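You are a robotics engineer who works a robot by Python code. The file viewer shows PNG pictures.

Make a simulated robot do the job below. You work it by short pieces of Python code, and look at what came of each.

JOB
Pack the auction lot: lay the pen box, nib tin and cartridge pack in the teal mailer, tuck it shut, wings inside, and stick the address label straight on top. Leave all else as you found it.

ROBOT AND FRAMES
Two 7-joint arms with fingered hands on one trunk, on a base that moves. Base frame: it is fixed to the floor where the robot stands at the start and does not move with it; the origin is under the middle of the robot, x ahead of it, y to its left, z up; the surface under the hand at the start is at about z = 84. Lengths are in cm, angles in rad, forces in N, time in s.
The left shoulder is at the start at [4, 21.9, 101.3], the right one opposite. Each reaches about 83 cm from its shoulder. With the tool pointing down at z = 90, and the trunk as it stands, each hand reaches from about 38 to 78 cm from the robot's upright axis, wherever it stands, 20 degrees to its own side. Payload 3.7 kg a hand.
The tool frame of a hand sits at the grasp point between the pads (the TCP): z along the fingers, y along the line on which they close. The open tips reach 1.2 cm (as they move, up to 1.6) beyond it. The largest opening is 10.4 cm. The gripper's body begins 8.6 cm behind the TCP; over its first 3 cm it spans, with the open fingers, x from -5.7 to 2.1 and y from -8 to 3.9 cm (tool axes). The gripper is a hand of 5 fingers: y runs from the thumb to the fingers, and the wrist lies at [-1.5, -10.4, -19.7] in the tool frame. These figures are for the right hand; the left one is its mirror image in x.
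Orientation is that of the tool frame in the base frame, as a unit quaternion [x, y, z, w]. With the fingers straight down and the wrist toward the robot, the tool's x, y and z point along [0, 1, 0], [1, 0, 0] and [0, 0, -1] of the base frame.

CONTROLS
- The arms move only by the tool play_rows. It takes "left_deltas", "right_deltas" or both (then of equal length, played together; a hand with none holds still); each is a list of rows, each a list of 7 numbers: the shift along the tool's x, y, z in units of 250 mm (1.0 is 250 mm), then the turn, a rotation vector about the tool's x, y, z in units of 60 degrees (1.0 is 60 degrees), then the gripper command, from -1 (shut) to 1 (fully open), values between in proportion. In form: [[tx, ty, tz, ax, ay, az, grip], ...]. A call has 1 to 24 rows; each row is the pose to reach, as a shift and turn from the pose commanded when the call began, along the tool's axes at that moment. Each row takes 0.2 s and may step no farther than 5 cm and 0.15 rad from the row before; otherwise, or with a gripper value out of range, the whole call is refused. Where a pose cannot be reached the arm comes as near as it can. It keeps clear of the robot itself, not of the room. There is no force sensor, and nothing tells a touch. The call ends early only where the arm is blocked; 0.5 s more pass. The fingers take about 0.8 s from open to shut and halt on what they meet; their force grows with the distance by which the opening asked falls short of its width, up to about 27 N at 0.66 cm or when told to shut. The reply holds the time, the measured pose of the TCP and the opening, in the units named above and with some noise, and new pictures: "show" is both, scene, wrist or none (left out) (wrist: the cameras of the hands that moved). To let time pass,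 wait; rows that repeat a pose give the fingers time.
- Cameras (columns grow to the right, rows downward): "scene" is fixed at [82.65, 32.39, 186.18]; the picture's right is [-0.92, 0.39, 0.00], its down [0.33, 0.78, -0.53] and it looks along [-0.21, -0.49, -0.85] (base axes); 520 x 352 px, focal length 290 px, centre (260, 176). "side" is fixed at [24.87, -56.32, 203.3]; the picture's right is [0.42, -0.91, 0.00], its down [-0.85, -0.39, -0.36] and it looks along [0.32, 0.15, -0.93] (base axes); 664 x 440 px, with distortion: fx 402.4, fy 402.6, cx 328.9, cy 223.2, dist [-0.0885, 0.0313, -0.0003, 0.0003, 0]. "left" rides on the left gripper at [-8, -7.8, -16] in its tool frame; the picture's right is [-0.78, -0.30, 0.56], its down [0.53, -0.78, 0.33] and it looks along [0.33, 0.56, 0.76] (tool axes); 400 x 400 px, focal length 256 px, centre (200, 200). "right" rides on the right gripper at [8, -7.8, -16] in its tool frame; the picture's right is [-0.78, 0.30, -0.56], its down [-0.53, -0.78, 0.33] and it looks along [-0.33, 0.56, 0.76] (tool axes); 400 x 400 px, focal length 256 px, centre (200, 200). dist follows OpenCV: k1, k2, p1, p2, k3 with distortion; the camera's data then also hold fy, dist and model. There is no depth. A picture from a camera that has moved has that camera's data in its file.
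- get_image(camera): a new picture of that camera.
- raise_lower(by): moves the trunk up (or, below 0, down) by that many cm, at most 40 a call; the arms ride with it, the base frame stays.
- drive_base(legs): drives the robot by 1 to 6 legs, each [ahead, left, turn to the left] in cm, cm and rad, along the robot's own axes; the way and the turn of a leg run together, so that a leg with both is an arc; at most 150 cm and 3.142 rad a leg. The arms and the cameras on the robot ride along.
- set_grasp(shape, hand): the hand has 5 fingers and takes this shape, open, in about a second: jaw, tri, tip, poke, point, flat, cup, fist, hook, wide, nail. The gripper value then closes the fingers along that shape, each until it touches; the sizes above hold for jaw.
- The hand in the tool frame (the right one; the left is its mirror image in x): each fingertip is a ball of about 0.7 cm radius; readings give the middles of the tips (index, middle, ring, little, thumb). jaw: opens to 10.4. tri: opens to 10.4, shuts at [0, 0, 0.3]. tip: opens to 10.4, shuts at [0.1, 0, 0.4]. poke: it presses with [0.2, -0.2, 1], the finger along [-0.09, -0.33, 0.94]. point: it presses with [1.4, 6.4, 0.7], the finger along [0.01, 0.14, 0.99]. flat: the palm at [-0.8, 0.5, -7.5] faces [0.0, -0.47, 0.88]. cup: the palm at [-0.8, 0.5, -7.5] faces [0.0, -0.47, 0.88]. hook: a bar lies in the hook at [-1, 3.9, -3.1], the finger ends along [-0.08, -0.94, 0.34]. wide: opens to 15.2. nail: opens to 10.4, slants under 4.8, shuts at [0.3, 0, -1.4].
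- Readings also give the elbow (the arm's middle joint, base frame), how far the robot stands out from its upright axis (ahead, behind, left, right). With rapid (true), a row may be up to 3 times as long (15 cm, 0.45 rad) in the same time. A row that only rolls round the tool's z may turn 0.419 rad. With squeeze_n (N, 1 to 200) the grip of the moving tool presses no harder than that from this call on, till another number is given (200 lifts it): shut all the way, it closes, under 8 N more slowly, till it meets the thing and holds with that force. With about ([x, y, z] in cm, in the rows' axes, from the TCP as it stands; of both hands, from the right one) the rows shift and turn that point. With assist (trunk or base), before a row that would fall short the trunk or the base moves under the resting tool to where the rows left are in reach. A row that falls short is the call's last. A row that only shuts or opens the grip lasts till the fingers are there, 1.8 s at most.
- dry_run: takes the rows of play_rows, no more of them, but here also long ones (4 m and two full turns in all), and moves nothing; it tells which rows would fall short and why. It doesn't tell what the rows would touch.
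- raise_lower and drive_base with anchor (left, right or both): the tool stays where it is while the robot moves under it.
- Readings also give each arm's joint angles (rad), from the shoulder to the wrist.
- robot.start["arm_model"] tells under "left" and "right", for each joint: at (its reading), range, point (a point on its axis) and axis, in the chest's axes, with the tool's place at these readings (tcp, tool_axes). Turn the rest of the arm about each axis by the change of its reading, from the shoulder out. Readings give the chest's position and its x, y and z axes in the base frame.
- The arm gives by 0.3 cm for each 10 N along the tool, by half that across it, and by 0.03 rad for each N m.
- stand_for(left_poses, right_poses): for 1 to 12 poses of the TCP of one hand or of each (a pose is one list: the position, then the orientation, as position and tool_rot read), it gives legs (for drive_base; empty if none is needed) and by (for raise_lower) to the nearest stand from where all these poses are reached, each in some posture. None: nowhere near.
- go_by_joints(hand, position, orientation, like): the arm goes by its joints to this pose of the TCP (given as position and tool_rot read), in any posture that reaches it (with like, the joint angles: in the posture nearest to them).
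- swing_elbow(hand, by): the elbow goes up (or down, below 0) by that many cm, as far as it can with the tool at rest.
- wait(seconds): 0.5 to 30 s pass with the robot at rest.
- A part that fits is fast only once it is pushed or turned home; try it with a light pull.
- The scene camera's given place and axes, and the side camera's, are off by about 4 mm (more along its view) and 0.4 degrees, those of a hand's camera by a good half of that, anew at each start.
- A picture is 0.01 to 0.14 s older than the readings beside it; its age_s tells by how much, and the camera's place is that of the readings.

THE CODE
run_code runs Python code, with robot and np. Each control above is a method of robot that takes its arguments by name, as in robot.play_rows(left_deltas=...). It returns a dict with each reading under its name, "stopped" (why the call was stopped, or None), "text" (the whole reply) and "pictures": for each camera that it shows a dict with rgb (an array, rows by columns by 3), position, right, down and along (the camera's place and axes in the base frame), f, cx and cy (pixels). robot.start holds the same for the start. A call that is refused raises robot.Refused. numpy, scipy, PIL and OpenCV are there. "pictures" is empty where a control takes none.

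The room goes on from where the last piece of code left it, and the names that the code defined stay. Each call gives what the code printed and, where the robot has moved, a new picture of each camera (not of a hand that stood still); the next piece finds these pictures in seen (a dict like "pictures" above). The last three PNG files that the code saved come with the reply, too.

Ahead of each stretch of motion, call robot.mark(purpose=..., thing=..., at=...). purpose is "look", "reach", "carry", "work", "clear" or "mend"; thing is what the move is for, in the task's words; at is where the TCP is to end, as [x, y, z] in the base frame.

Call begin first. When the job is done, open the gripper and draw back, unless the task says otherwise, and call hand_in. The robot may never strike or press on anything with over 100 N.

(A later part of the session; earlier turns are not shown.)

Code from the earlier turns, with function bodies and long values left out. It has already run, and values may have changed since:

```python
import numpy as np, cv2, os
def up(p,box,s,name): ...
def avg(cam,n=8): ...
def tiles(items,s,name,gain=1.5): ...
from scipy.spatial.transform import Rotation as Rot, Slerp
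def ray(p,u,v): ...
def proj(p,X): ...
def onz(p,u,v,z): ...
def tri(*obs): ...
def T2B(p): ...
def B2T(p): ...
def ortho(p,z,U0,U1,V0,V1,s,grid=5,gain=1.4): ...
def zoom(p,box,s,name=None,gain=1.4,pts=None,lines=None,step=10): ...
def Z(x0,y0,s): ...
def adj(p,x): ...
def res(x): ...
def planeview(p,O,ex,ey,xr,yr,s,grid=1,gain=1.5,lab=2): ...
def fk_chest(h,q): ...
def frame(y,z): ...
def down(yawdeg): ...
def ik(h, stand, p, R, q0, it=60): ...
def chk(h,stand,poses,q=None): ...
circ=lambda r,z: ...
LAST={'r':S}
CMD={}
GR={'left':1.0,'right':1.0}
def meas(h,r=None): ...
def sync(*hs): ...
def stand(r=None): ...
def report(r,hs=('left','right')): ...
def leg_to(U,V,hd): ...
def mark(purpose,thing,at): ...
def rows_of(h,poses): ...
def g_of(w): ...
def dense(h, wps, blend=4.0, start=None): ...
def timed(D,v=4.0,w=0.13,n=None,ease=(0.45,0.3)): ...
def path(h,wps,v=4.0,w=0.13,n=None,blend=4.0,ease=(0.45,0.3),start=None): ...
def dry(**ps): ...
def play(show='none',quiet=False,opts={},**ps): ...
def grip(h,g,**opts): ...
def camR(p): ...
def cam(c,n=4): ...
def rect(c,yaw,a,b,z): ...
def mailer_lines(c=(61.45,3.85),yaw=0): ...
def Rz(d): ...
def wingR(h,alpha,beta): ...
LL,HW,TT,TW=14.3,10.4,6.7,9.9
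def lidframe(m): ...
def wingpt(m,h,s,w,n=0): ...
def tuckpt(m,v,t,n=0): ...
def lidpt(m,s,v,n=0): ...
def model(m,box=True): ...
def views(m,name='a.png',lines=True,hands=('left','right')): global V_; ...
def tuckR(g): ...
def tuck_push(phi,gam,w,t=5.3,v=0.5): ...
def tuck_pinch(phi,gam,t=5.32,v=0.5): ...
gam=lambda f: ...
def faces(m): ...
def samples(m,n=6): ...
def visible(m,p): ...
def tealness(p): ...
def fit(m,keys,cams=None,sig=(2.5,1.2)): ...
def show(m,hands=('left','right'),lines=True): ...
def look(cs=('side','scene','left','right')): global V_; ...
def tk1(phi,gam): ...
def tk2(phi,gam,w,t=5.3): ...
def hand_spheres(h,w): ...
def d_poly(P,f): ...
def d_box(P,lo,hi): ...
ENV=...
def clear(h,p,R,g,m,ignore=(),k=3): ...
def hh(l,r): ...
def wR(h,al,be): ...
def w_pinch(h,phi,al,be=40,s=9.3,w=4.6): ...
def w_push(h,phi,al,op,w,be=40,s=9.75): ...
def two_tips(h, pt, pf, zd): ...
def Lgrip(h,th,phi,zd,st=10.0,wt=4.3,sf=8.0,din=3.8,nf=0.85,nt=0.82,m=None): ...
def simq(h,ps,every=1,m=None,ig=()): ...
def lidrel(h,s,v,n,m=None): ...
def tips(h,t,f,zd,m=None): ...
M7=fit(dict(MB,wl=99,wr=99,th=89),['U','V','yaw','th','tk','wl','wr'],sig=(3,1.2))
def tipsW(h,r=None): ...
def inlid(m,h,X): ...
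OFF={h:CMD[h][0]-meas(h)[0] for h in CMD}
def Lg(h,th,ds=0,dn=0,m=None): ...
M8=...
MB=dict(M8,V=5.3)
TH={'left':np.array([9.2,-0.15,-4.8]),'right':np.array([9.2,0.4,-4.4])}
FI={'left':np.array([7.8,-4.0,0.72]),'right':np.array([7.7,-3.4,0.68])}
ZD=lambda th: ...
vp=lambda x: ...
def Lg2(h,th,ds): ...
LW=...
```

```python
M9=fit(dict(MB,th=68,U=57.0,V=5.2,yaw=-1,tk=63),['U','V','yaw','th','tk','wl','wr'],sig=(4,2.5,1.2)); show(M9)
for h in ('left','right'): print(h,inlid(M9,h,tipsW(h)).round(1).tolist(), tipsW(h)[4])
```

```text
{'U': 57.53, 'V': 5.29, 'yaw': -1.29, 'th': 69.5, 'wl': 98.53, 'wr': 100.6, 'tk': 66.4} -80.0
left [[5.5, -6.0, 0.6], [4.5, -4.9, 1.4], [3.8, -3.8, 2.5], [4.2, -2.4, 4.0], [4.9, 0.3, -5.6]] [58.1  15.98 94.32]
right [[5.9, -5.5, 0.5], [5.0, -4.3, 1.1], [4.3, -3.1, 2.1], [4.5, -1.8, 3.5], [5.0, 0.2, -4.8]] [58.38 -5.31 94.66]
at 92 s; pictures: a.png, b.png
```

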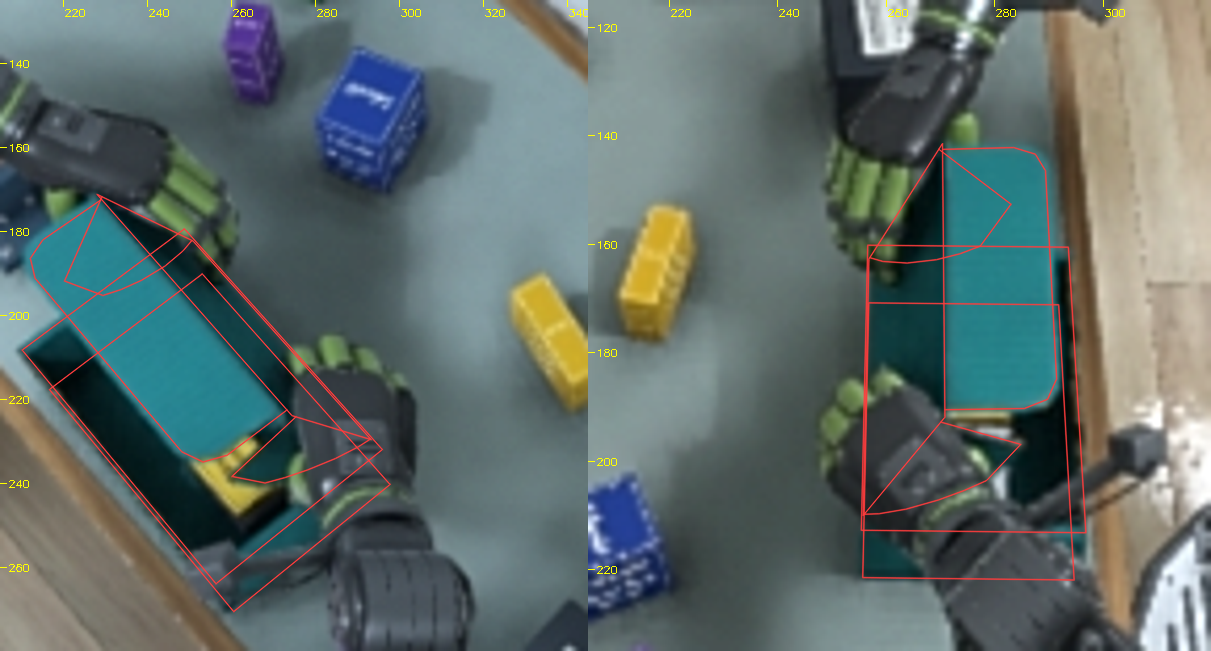

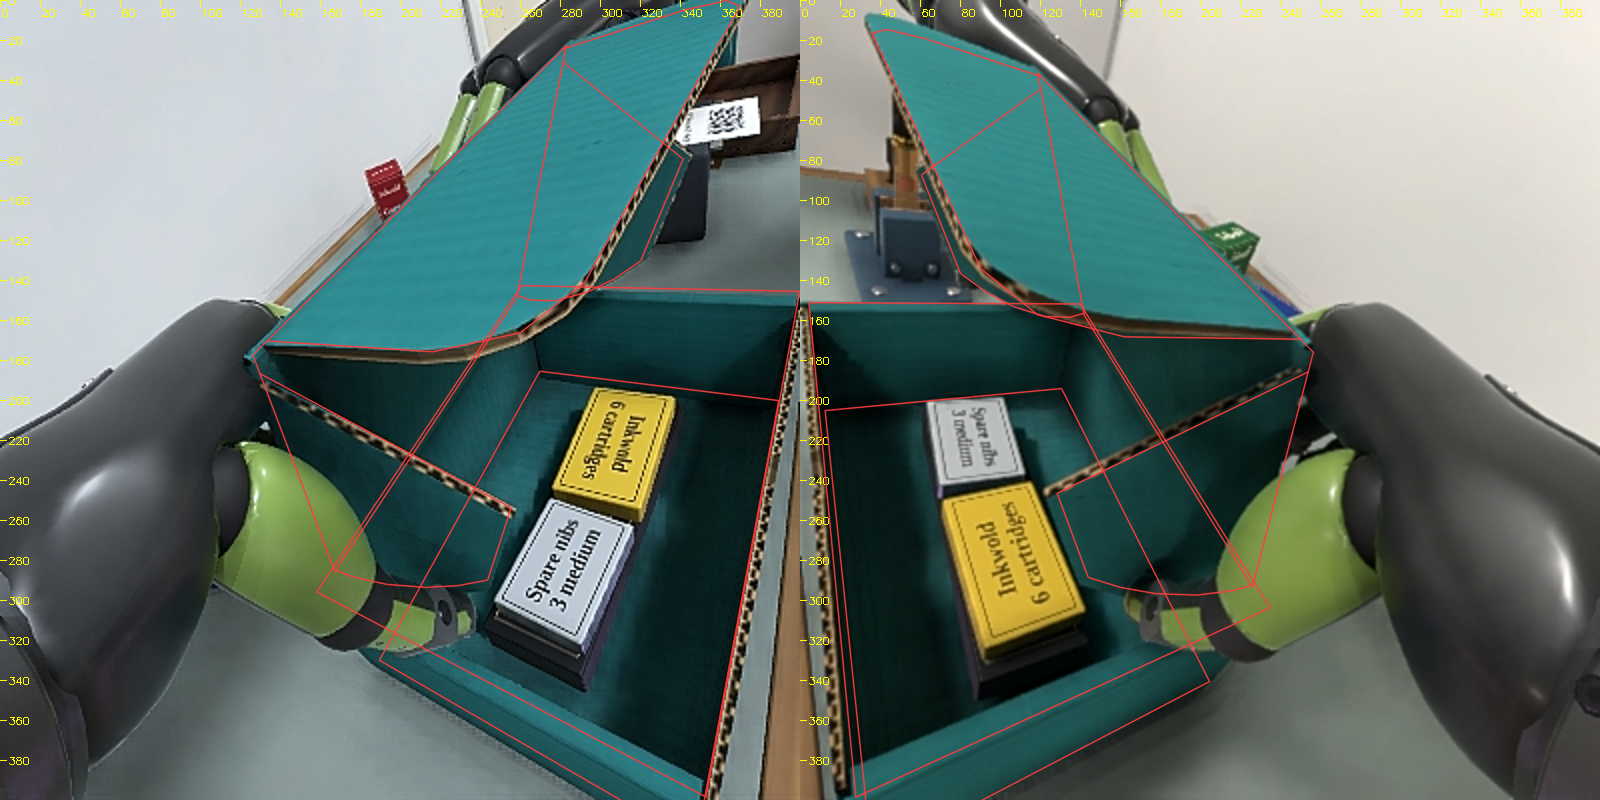

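```python
def rot_with_lid(x,m0,m1):
    H0,es,ev,en=lidframe(m0); F0=np.column_stack([es,ev,en]); H1,es,ev,en=lidframe(m1); F1=np.column_stack([es,ev,en]); Q=F1@F0.T
    return (H1+Q@(x[0]-H0),Q@x[1],x[2])
def three_tips(h,pt,pf,nrm):
    # thumb ball, index ball, and the row of fingertips square to nrm (tool z against nrm)
    sx=0.6 if h=='right' else -0.6; d=np.array(pf)-np.array(pt); zd=-np.array(nrm)
    x=two_tips(h,pt,pf,zd)
    for _ in range(6):
        y=d/np.linalg.norm(d); e=x[1][:,0]@nrm; de=np.cross(y,x[1][:,0])@nrm
        Q=Rot.from_rotvec(-y*e/de).as_matrix(); x=(np.array(pt)+Q@(x[0]-np.array(pt)),Q@x[1],x[2])
    return x
def Xgrip(h,m,phi=102,lift=0.0,st=10.3,wt=4.4,t=3.2,din=7.0,vout=0):
    sg=1 if h=='left' else -1; m=dict(m,wl=phi,wr=phi); H,es,ev,en=lidframe(m)
    pt=wingpt(m,h,st,wt,0.8)+sg*ev*vout; vt=sg*((pt-H)@ev)
    nrm=tuckpt(m,0,0,1)-tuckpt(m,0,0,0)
    return three_tips(h,pt,tuckpt(m,sg*(vt-din),t,0.82+lift),nrm)
MT=dict(M9,U=61.6,V=5.0,yaw=-1.0,th=88,tk=65)
s3=stand()
for h in ('left','right'):
    q=LAST['r'][h+'_joint angles']
    for th in (88,75,60,50,40,34):
        m=dict(MT,th=th,wl=102,wr=102); x=Xgrip(h,m); q,e,a,pts=ik(h,s3,x[0],x[1],q)
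        print(h,th,x[0].round(1),'op %.1f'%((x[2]+1)*5.2),'wrist',pts[5].round(0),'elb',pts[3].round(0),'q',q.round(1),'ext %.0f'%np.linalg.norm(pts[5]-pts[1]),'vp %.1f'%vp(x) if h=='left' else '',clear(h,*x,m,[('index_tip','flap'),('thumb_tip','wingL'),('thumb_tip','wingR')],6))
print(hh(Xgrip('left',MT),Xgrip('right',MT)))
```

```text
left 88 [ 65.4  11.9 105. ] op 8.1 wrist [ 71.  33. 111.] elb [ 43.  38. 105.] q [ 1.1  0.5 -0.7  1.   2.2 -1.5 -0.9] ext 55 vp 11.7 middle_tip/flap -0.0 ring_tip/lid 0.2 ring_tip/flap 0.2 index/flap 0.5 middle/flap 0.6 thumb/wingL 0.8
left 75 [ 62.5  12.  103.8] op 8.1 wrist [ 66.  33. 111.] elb [ 40.  40. 102.] q [ 0.9  0.5 -0.6  1.3  2.1 -1.4 -1. ] ext 51 vp 8.6 middle_tip/flap -0.0 ring_tip/lid 0.2 ring_tip/flap 0.2 index/flap 0.5 middle/flap 0.6 thumb/wingL 0.8
left 60 [ 59.6  12.  101.7] op 8.1 wrist [ 61.  33. 110.] elb [36. 43. 99.] q [ 0.8  0.6 -0.5  1.5  2.1 -1.3 -1.2] ext 46 vp 5.1 middle_tip/flap -0.0 ring_tip/lid 0.2 ring_tip/flap 0.2 index/flap 0.5 middle/flap 0.6 thumb/wingL 0.8
left 50 [58.  12.1 99.9] op 8.1 wrist [ 59.  33. 108.] elb [33. 44. 98.] q [ 0.6  0.6 -0.4  1.7  2.  -1.2 -1.3] ext 44 vp 2.9 middle_tip/flap -0.0 ring_tip/lid 0.2 ring_tip/flap 0.2 index/flap 0.5 middle/flap 0.6 thumb/wingL 0.8
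left 40 [56.7 12.1 97.9] op 8.1 wrist [ 56.  33. 106.] elb [30. 44. 96.] q [ 0.5  0.7 -0.4  1.8  2.  -1.2 -1.5] ext 42 vp 0.8 middle_tip/flap -0.0 ring_tip/lid 0.2 ring_tip/flap 0.2 index/flap 0.5 middle/flap 0.6 thumb/wingL 0.8
left 34 [56.1 12.1 96.6] op 8.1 wrist [ 54.  33. 104.] elb [29. 44. 95.] q [ 0.4  0.7 -0.4  1.8  2.  -1.2 -1.6] ext 41 vp -0.3 wrist/vpen -0.3 middle_tip/flap -0.0 ring_tip/lid 0.2 ring_tip/flap 0.2 index/flap 0.5 middle/flap 0.6
right 88 [ 65.2  -2.1 105. ] op 8.1 wrist [ 70. -23. 111.] elb [ 43. -31. 104.] q [ 1.   0.4 -0.6  1.1  2.1 -1.4 -0.8] ext 54  middle_tip/flap -0.0 ring_tip/lid 0.2 ring_tip/flap 0.2 index/flap 0.5 middle/flap 0.6 thumb/wingR 0.8
right 75 [ 62.3  -2.  103.8] op 8.1 wrist [ 65. -23. 111.] elb [ 40. -33. 101.] q [ 0.9  0.5 -0.6  1.4  2.1 -1.3 -0.9] ext 50  middle_tip/flap -0.0 ring_tip/lid 0.2 ring_tip/flap 0.2 index/flap 0.5 middle/flap 0.6 thumb/wingR 0.8
right 60 [ 59.3  -2.  101.7] op 8.1 wrist [ 61. -23. 110.] elb [ 36. -35.  99.] q [ 0.7  0.6 -0.5  1.6  2.  -1.2 -1.1] ext 45  middle_tip/flap -0.0 ring_tip/lid 0.2 ring_tip/flap 0.2 index/flap 0.5 middle/flap 0.6 thumb/wingR 0.8
right 50 [57.7 -1.9 99.9] op 8.1 wrist [ 58. -23. 108.] elb [ 34. -36.  97.] q [ 0.6  0.6 -0.5  1.7  2.  -1.1 -1.2] ext 42  middle_tip/flap -0.0 ring_tip/lid 0.2 ring_tip/flap 0.2 index/flap 0.5 middle/flap 0.6 thumb/wingR 0.8
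right 40 [56.5 -1.9 97.9] op 8.1 wrist [ 55. -23. 106.] elb [ 31. -37.  95.] q [ 0.5  0.6 -0.5  1.8  1.9 -1.1 -1.4] ext 40  middle_tip/flap -0.0 ring_tip/lid 0.2 ring_tip/flap 0.2 index/flap 0.5 middle/flap 0.6 thumb/wingR 0.8
right 34 [55.9 -1.9 96.6] op 8.1 wrist [ 53. -23. 104.] elb [ 29. -37.  95.] q [ 0.4  0.6 -0.4  1.9  1.9 -1.1 -1.5] ext 39  middle_tip/flap -0.0 ring_tip/lid 0.2 ring_tip/flap 0.2 index/flap 0.5 middle/flap 0.6 thumb/wingR 0.8
4.942240084756881
at 92 s; pictures: none, as the robot has not moved
```

```python
MD={}
for h in ('left','right'):
    I=inlid(M9,h,tipsW(h)); x0=(*CMD[h],GR[h]); X=[]
    # commanded tips in lid coordinates
    op=(GR[h]+1)*5.2; sx=0.6 if h=='right' else -0.6
    tc=inlid(M9,h,x0[0]+x0[1]@[0,-(op+1.35)/2,0.35]); fc=inlid(M9,h,x0[0]+x0[1]@[sx,(op+1.35)/2,0.35])
    for th,k,lf in [(72,0,0.1),(75.5,0.02,0.35),(78.5,0.1,0.7),(80,0.27,1.0),(80.5,0.5,1.1),(80.5,0.73,1.1),(80.5,0.92,1.1),(80.5,1,1.1)]:
        m=dict(M9,th=th,U=M9['U']+4.3*k,V=M9['V']-1.0*k); xr=rot_with_lid(x0,M9,m)
        X.append(two_tips(h,lidrel(h,*(tc+[0.1*k,0,0]),m),lidrel(h,*(fc+[0.3*lf,0.4*lf,lf]),m),xr[1][:,2]))
    MD[h]=X; print(h,x0[0],[x[0].round(1).tolist() for x in X],[round(float(x[2]+1)*5.2,1) for x in X],[round(float(Rot.from_matrix(b[1]@a[1].T).magnitude()),2) for a,b in zip([CMD[h]]+X[:-1],X)])
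if dry(**MD):
    mark('mend','mailer',MD['right'][-1][0])
    r=play(**MD)
    look(); M10=fit(dict(M9,th=81,U=61.5,V=4.4),['U','V','yaw','th','tk','wl','wr'],sig=(4,2.5,1.2)); show(M10)
    for h in ('left','right'): print(h,inlid(M10,h,tipsW(h))[[0,1,4]].round(1).tolist())
```

```text
left [60.96 12.84 95.77] [[61.2, 12.9, 96.0], [61.6, 12.9, 96.3], [62.4, 12.9, 96.5], [63.4, 12.8, 96.7], [64.4, 12.6, 96.7], [65.4, 12.3, 96.7], [66.2, 12.1, 96.8], [66.6, 12.1, 96.8]] [7.1, 7.2, 7.3, 7.5, 7.6, 7.6, 7.6, 7.6] [0.04, 0.06, 0.06, 0.04, 0.01, 0.0, 0.0, 0.0]
right [60.64 -2.79 96.04] [[60.9, -2.8, 96.2], [61.3, -2.9, 96.5], [62.1, -3.1, 96.8], [63.1, -3.3, 96.9], [64.2, -3.6, 97.0], [65.1, -3.8, 97.0], [66.0, -4.0, 97.0], [66.3, -4.1, 97.0]] [6.5, 6.6, 6.7, 6.9, 6.9, 6.9, 6.9, 6.9] [0.04, 0.07, 0.06, 0.04, 0.01, 0.0, 0.0, 0.0]
8 rows; every row is in reach
t 93.8 stopped None stand [ 12.7   3.3   0.2 117.4]
  left [66.68 12.16 96.71] dp [ 0.09  0.1  -0.05] da 0.3 w 7.68 elbow [ 39.  47. 112.] q [ 1.31  0.81 -1.38  1.54  1.96 -0.71 -0.08]
  right [66.36 -4.16 97.08] dp [ 0.06 -0.08  0.07] da 0.2 w 7.02 elbow [ 38. -39. 107.] q [ 1.1   0.77 -1.1   1.59  1.74 -0.78  0.03]
{'U': 61.08, 'V': 5.1, 'yaw': -1.71, 'th': 83.93, 'wl': 104.9, 'wr': 92.63, 'tk': 64.9} -77.0
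left [[5.7, -6.2, 1.8], [4.8, -5.1, 2.6], [4.5, -0.7, -5.1]]
right [[6.2, -4.4, 1.7], [5.3, -3.3, 2.5], [4.6, 1.2, -4.5]]
at 94 s; pictures: scene, right, left, side, a.png, b.png
```

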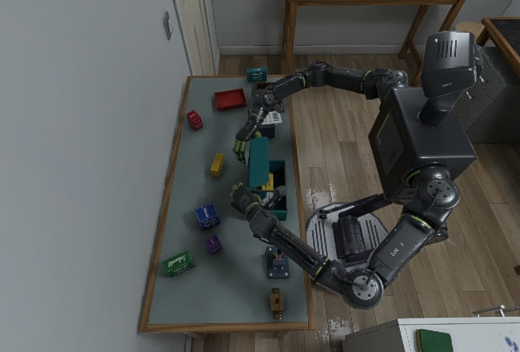

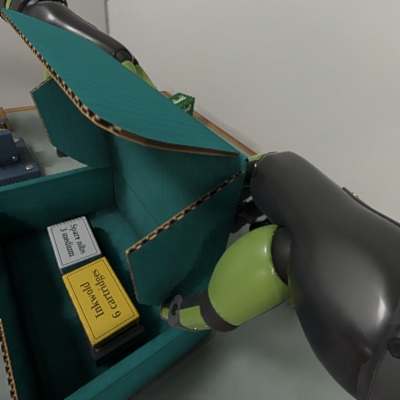

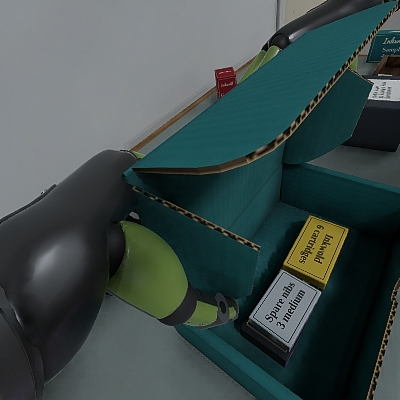

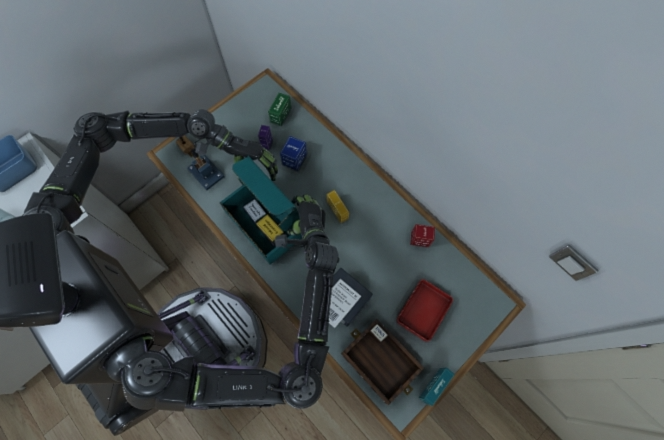

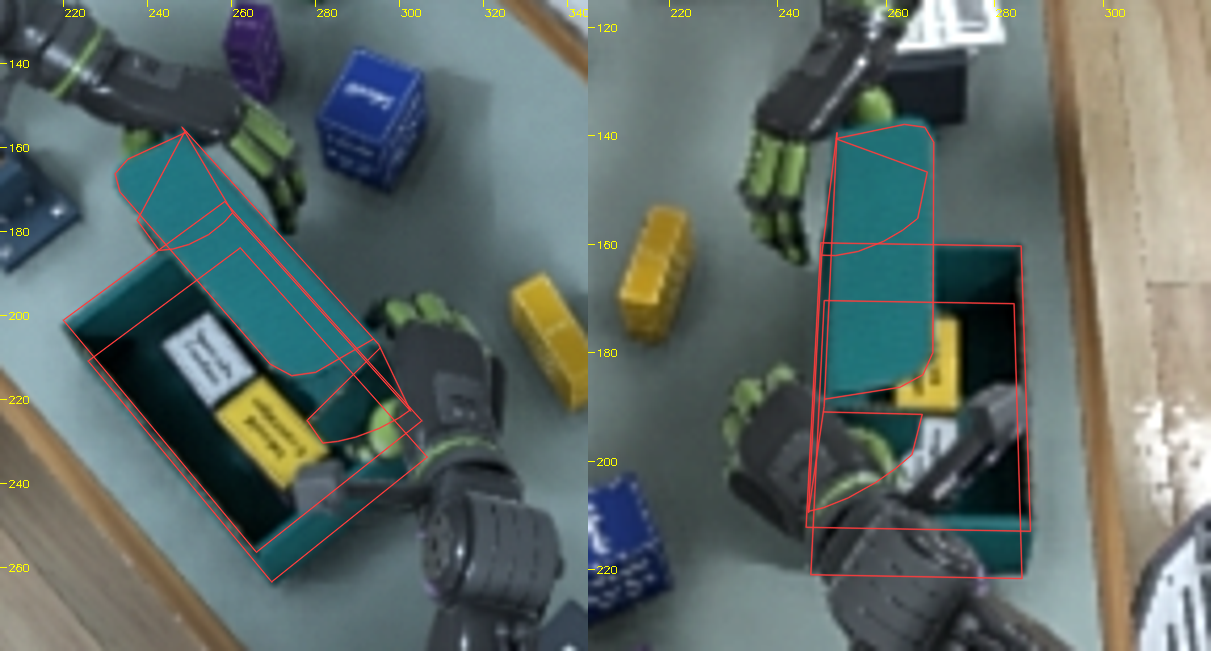

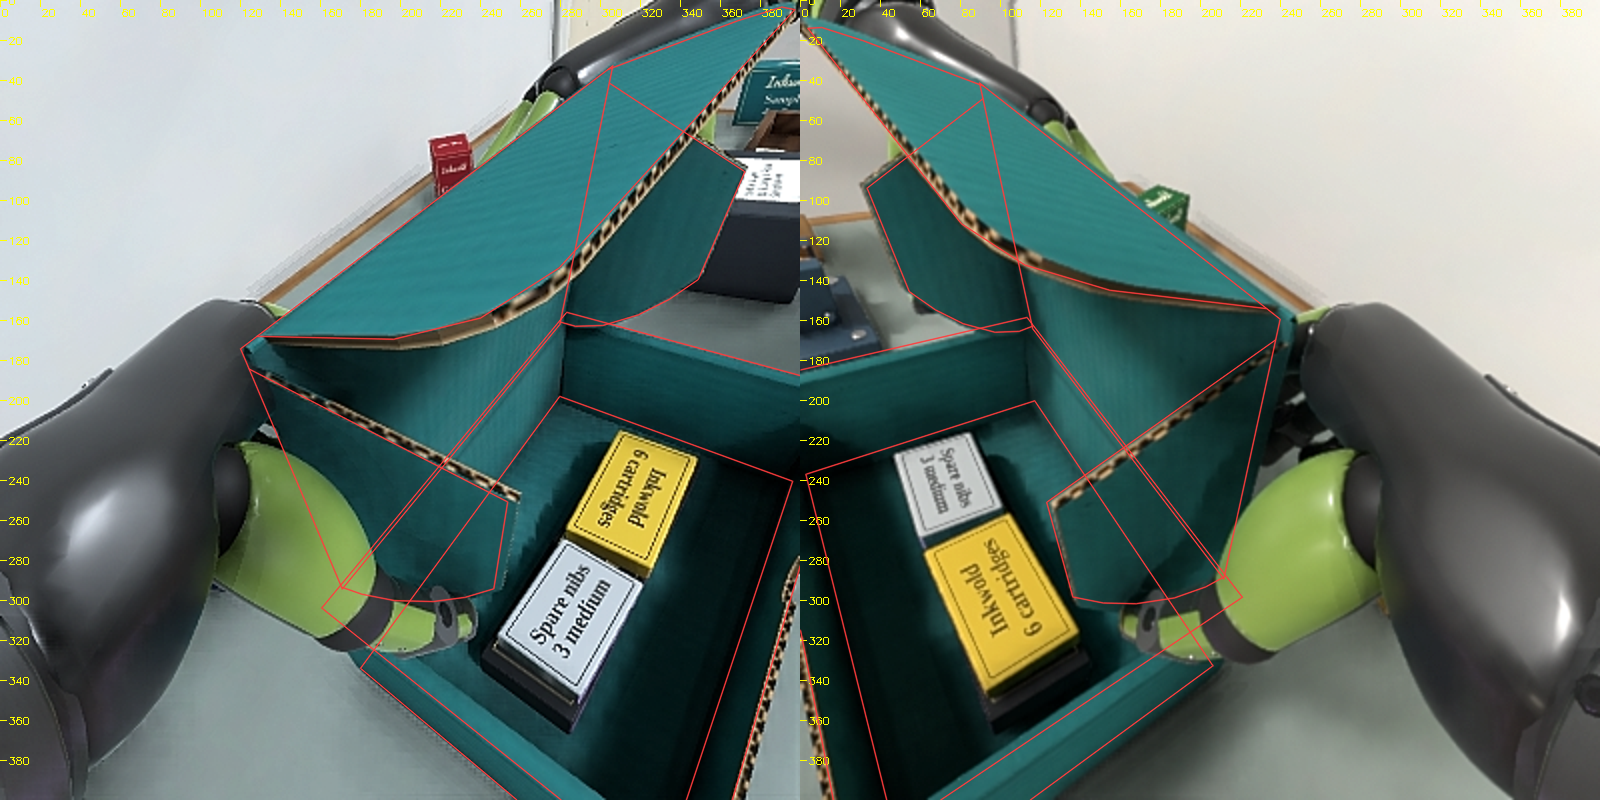

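```python
MB=dict(M10,V=4.95,th=87,wl=60,wr=62,tk=65)
def Xpre(h,m,thumb,lift,t=3.2,din=6.8):
    sg=1 if h=='left' else -1; nrm=tuckpt(m,0,0,1)-tuckpt(m,0,0,0)
    return three_tips(h,lidrel(h,*thumb,m),tuckpt(m,sg*(HW+thumb[1]-din),t,0.82+lift),nrm)
RG={}
for h in ('left','right'):
    x3=Xpre(h,MB,(11,3.7,-1.9),1.4); sg=1 if h=='left' else -1
    z0=CMD[h][1][:,2]; z3=x3[1][:,2]
    W=[two_tips(h,lidrel(h,5.3,4.4,-4.4),lidrel(h,7.3,-0.7,2.4),z0*.8+z3*.2),
       two_tips(h,lidrel(h,11,5.0,-2.4),lidrel(h,17.0,-0.9,2.0),z0*.3+z3*.7), x3]
    RG[h]=dense(h,W,blend=2.0)
n=max(len(timed(RG[h],3,0.14,ease=(0.5,0.3))) for h in RG)
RG={h:timed(RG[h],3,0.14,n,ease=(0.5,0.3)) for h in RG}
simq('left',RG['left'],1,dict(MB,th=90)); simq('right',RG['right'],2,dict(MB,th=85))
print([round(float(x[2]+1)*5.2,1) for x in RG['left']])
dry(**RG)
```

```text
0 [66.9 13.5 97.1] q [ 1.3  0.8 -1.3  1.5  2.  -0.7 -0.1] e 0.0/0 ext 47 elb [ 39.  47. 111.] thumb/wingL -1.3 palm/lid -0.8
1 [67.3 15.8 97.6] q [ 1.2  0.8 -1.3  1.5  2.1 -0.8 -0.2] e 0.0/0 ext 48 elb [ 38.  48. 110.] thumb_tip/wingL -0.8 thumb/wingL -0.3
2 [67.7 17.4 99. ] q [ 1.2  0.8 -1.1  1.4  2.2 -0.9 -0.4] e 0.0/0 ext 50 elb [ 37.  48. 109.] thumb_tip/wingL 0.9 index_tip/lid 1.1
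3 [ 67.8  17.4 100.7] q [ 1.1  0.8 -1.   1.3  2.3 -1.  -0.5] e 0.0/0 ext 51 elb [ 38.  47. 108.] index_tip/lid 0.9 index/lid 1.1
4 [ 68.   17.5 102.4] q [ 1.1  0.7 -0.9  1.2  2.3 -1.1 -0.6] e 0.0/0 ext 53 elb [ 39.  45. 107.] index_tip/lid 0.7 index/lid 0.9
5 [ 68.1  17.5 104. ] q [ 1.1  0.6 -0.8  1.1  2.3 -1.3 -0.7] e 0.0/0 ext 55 elb [ 40.  43. 106.] index_tip/lid 0.7 index_tip/flap 0.7
6 [ 68.1  17.4 105.6] q [ 1.1  0.6 -0.7  0.9  2.3 -1.4 -0.8] e 0.0/0 ext 57 elb [ 42.  41. 106.] thumb_tip/wingL 2.0 index_tip/flap 2.0
7 [ 67.7  17.  105.7] q [ 1.1  0.5 -0.7  0.8  2.3 -1.6 -0.9] e 0.0/0 ext 58 elb [ 43.  38. 107.] middle_tip/flap 1.7 middle_tip/lid 1.7
8 [ 67.2  16.5 105.8] q [ 1.2  0.4 -0.7  0.6  2.3 -1.8 -1. ] e 0.0/0 ext 60 elb [ 45.  36. 109.] middle_tip/flap 1.5 index_tip/flap 1.5
9 [ 66.8  16.  105.9] q [ 1.4  0.3 -0.7  0.3  2.2 -2.  -1.2] e 0.0/0 ext 61 elb [ 47.  32. 112.] index_tip/flap 1.2 middle_tip/flap 1.2
10 [ 66.6  15.7 106. ] q [ 1.3  0.3 -0.7  0.3  2.2 -2.  -1.2] e 0.8/1 ext 61 elb [ 47.  32. 112.] index_tip/flap 1.0 middle_tip/flap 1.0
11 [ 66.5  15.6 106. ] q [ 1.3  0.2 -0.7  0.3  2.2 -2.  -1.2] e 0.6/2 ext 61 elb [ 47.  32. 112.] index_tip/flap 0.9 middle_tip/flap 0.9
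0 [66.5 -5.4 97.4] q [ 1.1  0.8 -1.1  1.6  1.8 -0.8 -0. ] e 0.0/0 ext 46 elb [ 38. -40. 107.] thumb/wingR -0.6 thumb_tip/wingR -0.6
2 [67.  -7.9 99.7] q [ 1.   0.8 -0.9  1.5  2.  -0.9 -0.3] e 0.0/0 ext 48 elb [ 37. -40. 106.] thumb_tip/wingR 1.5 index_tip/lid 1.9
4 [ 67.2  -8.  102.9] q [ 1.   0.7 -0.7  1.3  2.2 -1.1 -0.5] e 0.0/0 ext 51 elb [ 38. -37. 104.] index_tip/lid 1.8 index_tip/flap 2.0
6 [ 67.3  -7.8 105.7] q [ 1.   0.5 -0.6  1.1  2.2 -1.4 -0.7] e 0.0/0 ext 54 elb [ 41. -34. 103.] thumb_tip/wingR 2.6 index_tip/lid 2.7
8 [ 66.5  -6.9 105.8] q [ 1.1  0.4 -0.6  0.8  2.2 -1.6 -0.9] e 0.0/0 ext 58 elb [ 44. -30. 106.] middle_tip/lid 2.0 middle_tip/flap 2.0
10 [ 65.9  -6.2 106. ] q [ 1.2  0.3 -0.6  0.6  2.2 -1.8 -1.1] e 0.0/0 ext 60 elb [ 46. -26. 109.] middle_tip/flap 1.7 index_tip/flap 1.8
11 [ 65.8  -6.  106. ] q [ 1.3  0.3 -0.6  0.5  2.2 -1.9 -1.1] e 0.0/0 ext 60 elb [ 46. -26. 110.] middle_tip/flap 1.6 index_tip/flap 1.7
[7.5, 7.4, 7.5, 7.6, 7.8, 8.0, 8.1, 8.1, 8.1, 8.1, 8.2, 8.2]
12 rows; left hand would fall short: row 11, 12 (row 11: joint 6 at its end (1 is at the shoulder); short by 0.3 cm and 0.052 rad; no clear posture reaches the last pose from here; it does with the base 10.0 cm ahead and 0.0 to the left; it does with the tool turned by [0.14, -0.489, 0.122] rad about the base axes; with assist the robot looks for a place from which the rows are in reach)
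left fingertips at the last pose, as now bent (base frame): [[65.4, -13.9, 109.0], [66.6, -14.9, 108.3], [68.0, -15.7, 107.7], [70.0, -16.1, 107.9], [68.5, -8.1, 102.7]]
right fingertips at the last pose, as now bent (base frame): [[59.1, -27.6, 108.8], [60.6, -27.9, 108.0], [62.1, -28.4, 107.5], [63.8, -29.3, 108.0], [57.2, -33.4, 102.9]]
at 94 s; pictures: scene, side
```

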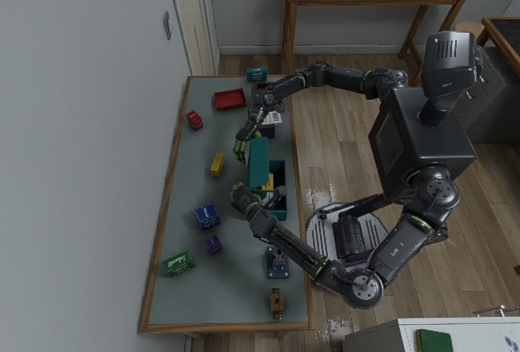

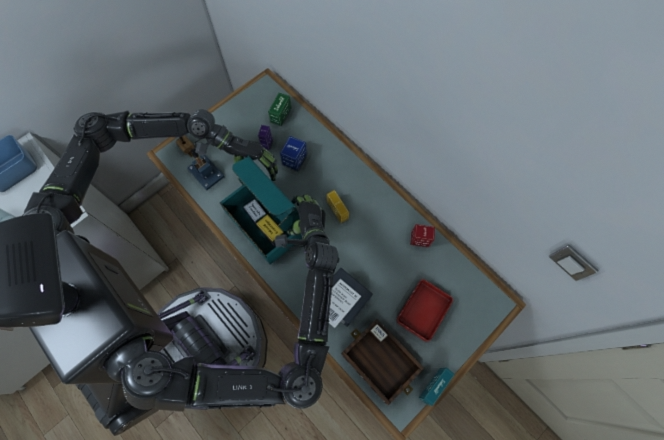

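```python
RG={}
for h in ('left','right'):
    sg=1 if h=='left' else -1
    x3=tips(h,(11,3.8,-2.3),(17.2,-3.0,-0.6),(-.2,.72,-.66)); z0=CMD[h][1][:,2]; z3=x3[1][:,2]
    W=[two_tips(h,lidrel(h,5.3,4.4,-4.4),lidrel(h,7.3,-0.7,2.4),z0*.8+z3*.2),
       two_tips(h,lidrel(h,11,5.0,-2.8),lidrel(h,17.0,-0.6,2.0),z0*.3+z3*.7), x3]
    RG[h]=dense(h,W,blend=2.0)
n=max(len(timed(RG[h],3,0.14,ease=(0.5,0.3))) for h in RG)
RG={h:timed(RG[h],3,0.14,n,ease=(0.5,0.3)) for h in RG}
simq('left',RG['left'],2,dict(MB,th=88))
if dry(**RG):
    mark('mend','lid and wings',RG['right'][-1][0])
    r=play(**RG); look(); M11=fit(MB,['U','V','yaw','th','tk','wl','wr'],sig=(4,2.5,1.2)); show(M11)
```

```text
0 [66.9 13.5 97.1] q [ 1.3  0.8 -1.3  1.5  2.  -0.7 -0.1] e 0.0/0 ext 47 elb [ 39.  47. 111.] thumb/wingL -1.3 palm/wingL -0.4
2 [67.7 17.4 99.2] q [ 1.2  0.9 -1.2  1.4  2.1 -0.8 -0.4] e 0.0/0 ext 49 elb [ 37.  48. 110.] thumb_tip/wingL 1.0 index_tip/lid 1.4
4 [ 67.8  17.6 103.3] q [ 1.   0.8 -0.9  1.3  2.3 -1.  -0.6] e 0.0/0 ext 50 elb [ 37.  47. 107.] index_tip/lid 1.1 index_tip/flap 1.2
6 [ 67.6  17.1 105.7] q [ 1.   0.7 -0.7  1.2  2.3 -1.3 -0.8] e 0.0/0 ext 53 elb [ 39.  44. 105.] thumb_tip/wingL 1.8 index_tip/flap 2.1
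8 [ 67.   16.  105.8] q [ 1.1  0.5 -0.7  1.   2.2 -1.5 -1. ] e 0.0/0 ext 55 elb [ 42.  41. 106.] thumb_tip/wingL 1.3 index_tip/flap 1.5
9 [ 66.9  15.8 105.8] q [ 1.1  0.5 -0.6  1.   2.2 -1.5 -1. ] e 0.0/0 ext 55 elb [ 42.  40. 106.] thumb_tip/wingL 1.2 index_tip/flap 1.4
10 rows; every row is in reach
t 96.5 stopped None stand [ 12.8   3.2   0.2 117.4]
  left [ 66.93  15.79 105.84] dp [ 0.06 -0.04  0.02] da 0.2 w 8.02 elbow [ 41.  42. 109.] q [ 1.21  0.62 -0.96  1.01  2.48 -1.4  -1.09]
  right [ 66.23  -6.37 105.8 ] dp [-0.   -0.12 -0.  ] da 0.3 w 7.8 elbow [ 41. -35. 106.] q [ 1.07  0.57 -0.74  1.14  2.28 -1.35 -0.94]
{'U': 61.29, 'V': 5.16, 'yaw': -1.57, 'th': 85.06, 'wl': 61.14, 'wr': 59.4, 'tk': 65.18} -89.4
at 96 s; pictures: scene, right, left, side, a.png, b.png
```

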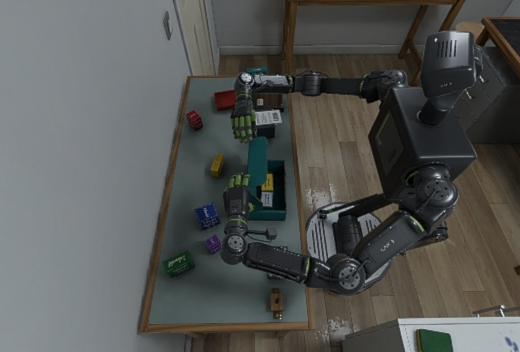

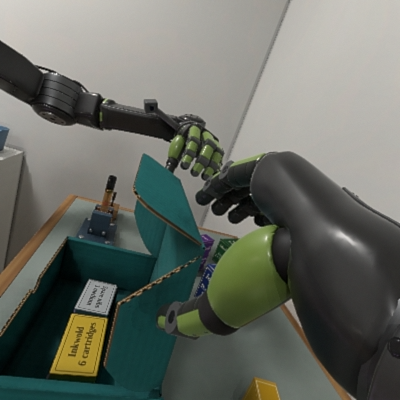

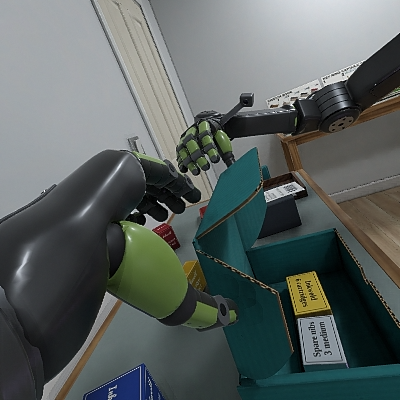

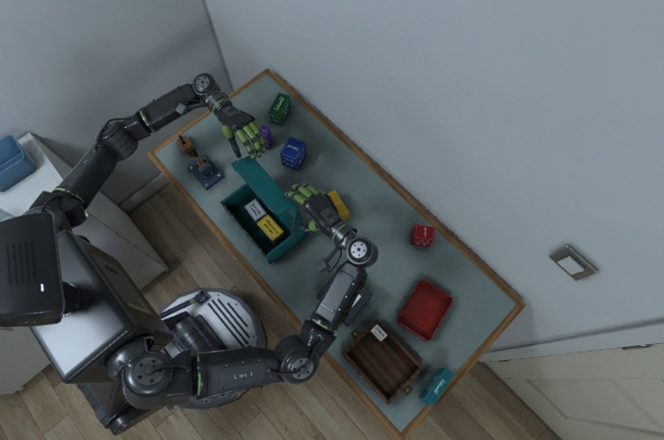

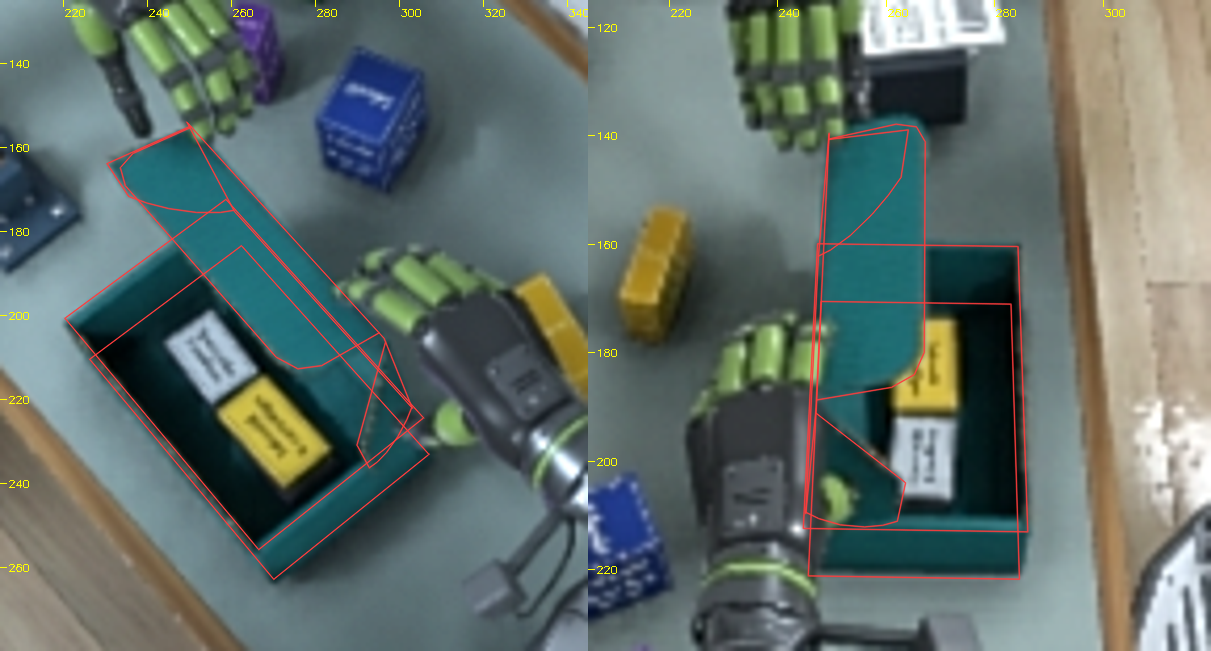

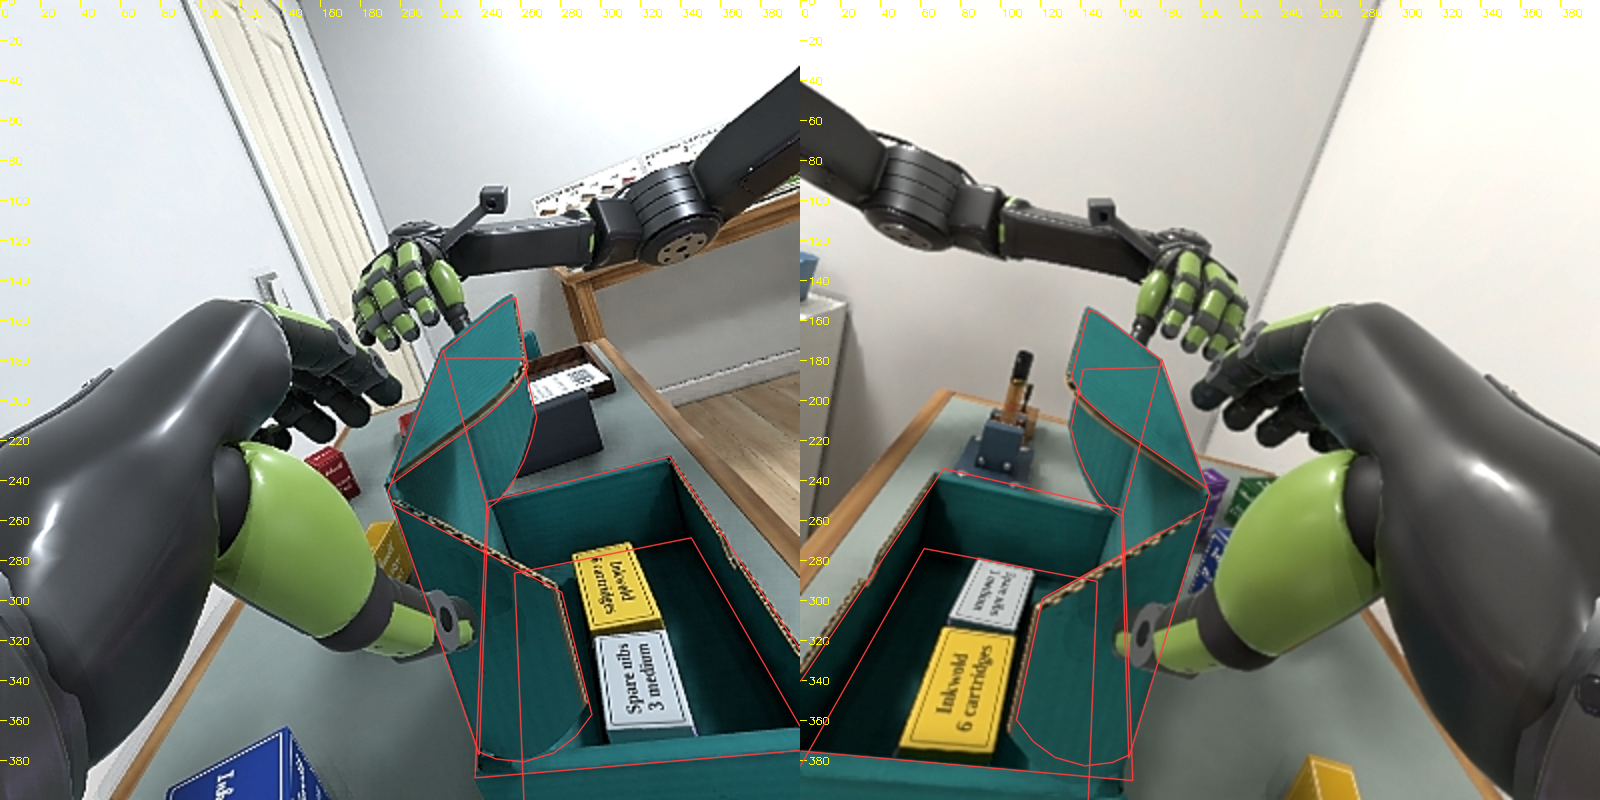

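```python
MB=dict(M11)
OFF={h:CMD[h][0]-meas(h)[0] for h in CMD}
def Xg(h,m,phi,wt,t,lift,mix,st=10.9,din=6.9):
    sg=1 if h=='left' else -1; m=dict(m,wl=phi,wr=phi); H,es,ev,en=lidframe(m)
    pt=wingpt(m,h,st,wt,0.8); vt=sg*((pt-H)@ev); nrm=tuckpt(m,0,0,1)-tuckpt(m,0,0,0)
    nn=nrm*mix+np.array([0,0,1.])*(1-mix); nn/=np.linalg.norm(nn)
    x=three_tips(h,pt,tuckpt(m,sg*(vt-din),t,0.82+lift),nn); return (x[0]+OFF[h],x[1],x[2])
WP={h:[Xg(h,MB,*a) for a in [(56,4.15,1.9,1.3,.9),(68,4.0,2.2,1.1,.9),(81,3.8,2.5,.9,.9),(93,3.65,2.7,.6,.9),(101,3.55,2.8,.3,.9),(104,3.5,2.8,0.05,.9)]] for h in ('left','right')}
for h in WP:
    print([round(float(Rot.from_matrix(b[1]@a[1].T).magnitude()),2) for a,b in zip([CMD[h]]+WP[h][:-1],WP[h])],[round(float(x[2]+1)*5.2,1) for x in WP[h]])
    for x,f in zip(WP[h],[56,68,81,93,101,104]): print(x[0].round(1),clear(h,*x,dict(MB,wl=f,wr=f),[('thumb_tip','wingL'),('thumb_tip','wingR')],5))
print('hh',hh(WP['left'][-1],WP['right'][-1]))
if dry(**WP):
    mark('work','wings',WP['right'][-1][0])
    r=play(**WP); print(r['left_fingertips'],r['right_fingertips'])
    look(); M12=fit(dict(MB,wl=102,wr=102),['U','V','yaw','th','tk','wl','wr'],sig=(3,1.2)); show(M12)
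    for h in ('left','right'): print(h,inlid(M12,h,tipsW(h)).round(1).tolist())
```

```text
[0.03, 0.01, 0.02, 0.03, 0.04, 0.02] [8.1, 8.1, 8.0, 7.8, 7.6, 7.5]
[ 66.1  15.3 105.5] thumb/wingL 0.7 index_tip/flap 1.2 middle_tip/flap 1.3 middle_tip/lid 1.3 index/flap 1.8
[ 65.7  14.5 105.5] thumb/wingL 0.8 index_tip/flap 1.0 middle_tip/flap 1.1 middle_tip/lid 1.2 index/flap 1.6
[ 65.4  13.7 105.4] index_tip/flap 0.8 thumb/wingL 0.9 middle_tip/flap 0.9 middle_tip/lid 1.1 ring_tip/lid 1.3
[ 65.2  12.9 105.3] index_tip/flap 0.5 middle_tip/flap 0.6 thumb/wingL 0.9 middle_tip/lid 0.9 ring_tip/lid 1.0
[ 65.1  12.4 105.2] index_tip/flap 0.2 middle_tip/flap 0.3 ring_tip/lid 0.7 ring_tip/flap 0.7 middle_tip/lid 0.8
[ 65.1  12.2 105.1] index_tip/flap -0.0 middle_tip/flap 0.0 ring_tip/lid 0.5 ring_tip/flap 0.5 middle_tip/lid 0.6
[0.03, 0.01, 0.02, 0.03, 0.04, 0.02] [8.1, 8.1, 8.0, 7.8, 7.6, 7.5]
[ 65.6  -5.  105.6] thumb/wingR 0.6 index_tip/flap 1.3 middle_tip/flap 1.3 middle_tip/lid 1.3 index/flap 1.8
[ 65.2  -4.3 105.5] thumb/wingR 0.7 index_tip/flap 1.1 middle_tip/flap 1.1 middle_tip/lid 1.2 index/flap 1.6
[ 64.9  -3.4 105.4] thumb/wingR 0.7 index_tip/flap 0.9 middle_tip/flap 0.9 middle_tip/lid 1.1 ring_tip/flap 1.4
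[ 64.8  -2.6 105.3] index_tip/flap 0.6 middle_tip/flap 0.6 thumb/wingR 0.7 middle_tip/lid 0.9 ring_tip/flap 1.1
[ 64.7  -2.1 105.2] index_tip/flap 0.3 middle_tip/flap 0.3 thumb/wingR 0.6 ring_tip/lid 0.7 ring_tip/flap 0.7
[ 64.7  -1.9 105.1] index_tip/flap 0.0 middle_tip/flap 0.1 ring_tip/lid 0.5 ring_tip/flap 0.5 middle_tip/lid 0.6
hh 5.211538040167875
6 rows; every row is in reach
t 98.1 stopped None stand [ 12.8   3.1   0.2 117.2]
  left [ 65.01  12.22 105.19] dp [-0.05  0.03  0.11] da 0.2 w 7.29 elbow [ 43.  41. 109.] q [ 1.22  0.58 -0.99  1.09  2.43 -1.38 -1.02]
  right [ 64.62  -2.04 105.23] dp [-0.12 -0.13  0.13] da 0.2 w 7.32 elbow [ 42. -33. 106.] q [ 1.11  0.53 -0.82  1.22  2.23 -1.29 -0.87]
[[-0.58, 4.4, 0.44], [1.06, 4.44, 0.41], [2.82, 4.5, 0.0], [4.17, 4.51, -1.31], [-0.01, -4.67, 0.25]] [[0.61, 4.35, 0.37], [-1.12, 4.41, 0.36], [-2.82, 4.5, 0.07], [-4.27, 4.49, -1.27], [0.02, -4.62, 0.36]]
{'U': 61.42, 'V': 5.0, 'yaw': -2.46, 'th': 84.5, 'wl': 94.93, 'wr': 104.84, 'tk': 63.87} -79.6
left [[16.3, -6.7, -2.3], [15.7, -6.8, -0.8], [15.4, -6.6, 1.0], [15.8, -5.8, 2.6], [11.0, 0.4, -3.9]]
right [[16.4, -7.1, -2.2], [15.7, -7.3, -0.6], [15.3, -7.2, 1.0], [15.7, -6.5, 2.8], [11.0, -0.1, -3.6]]
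at 98 s; pictures: scene, right, left, side, a.png, b.png
```

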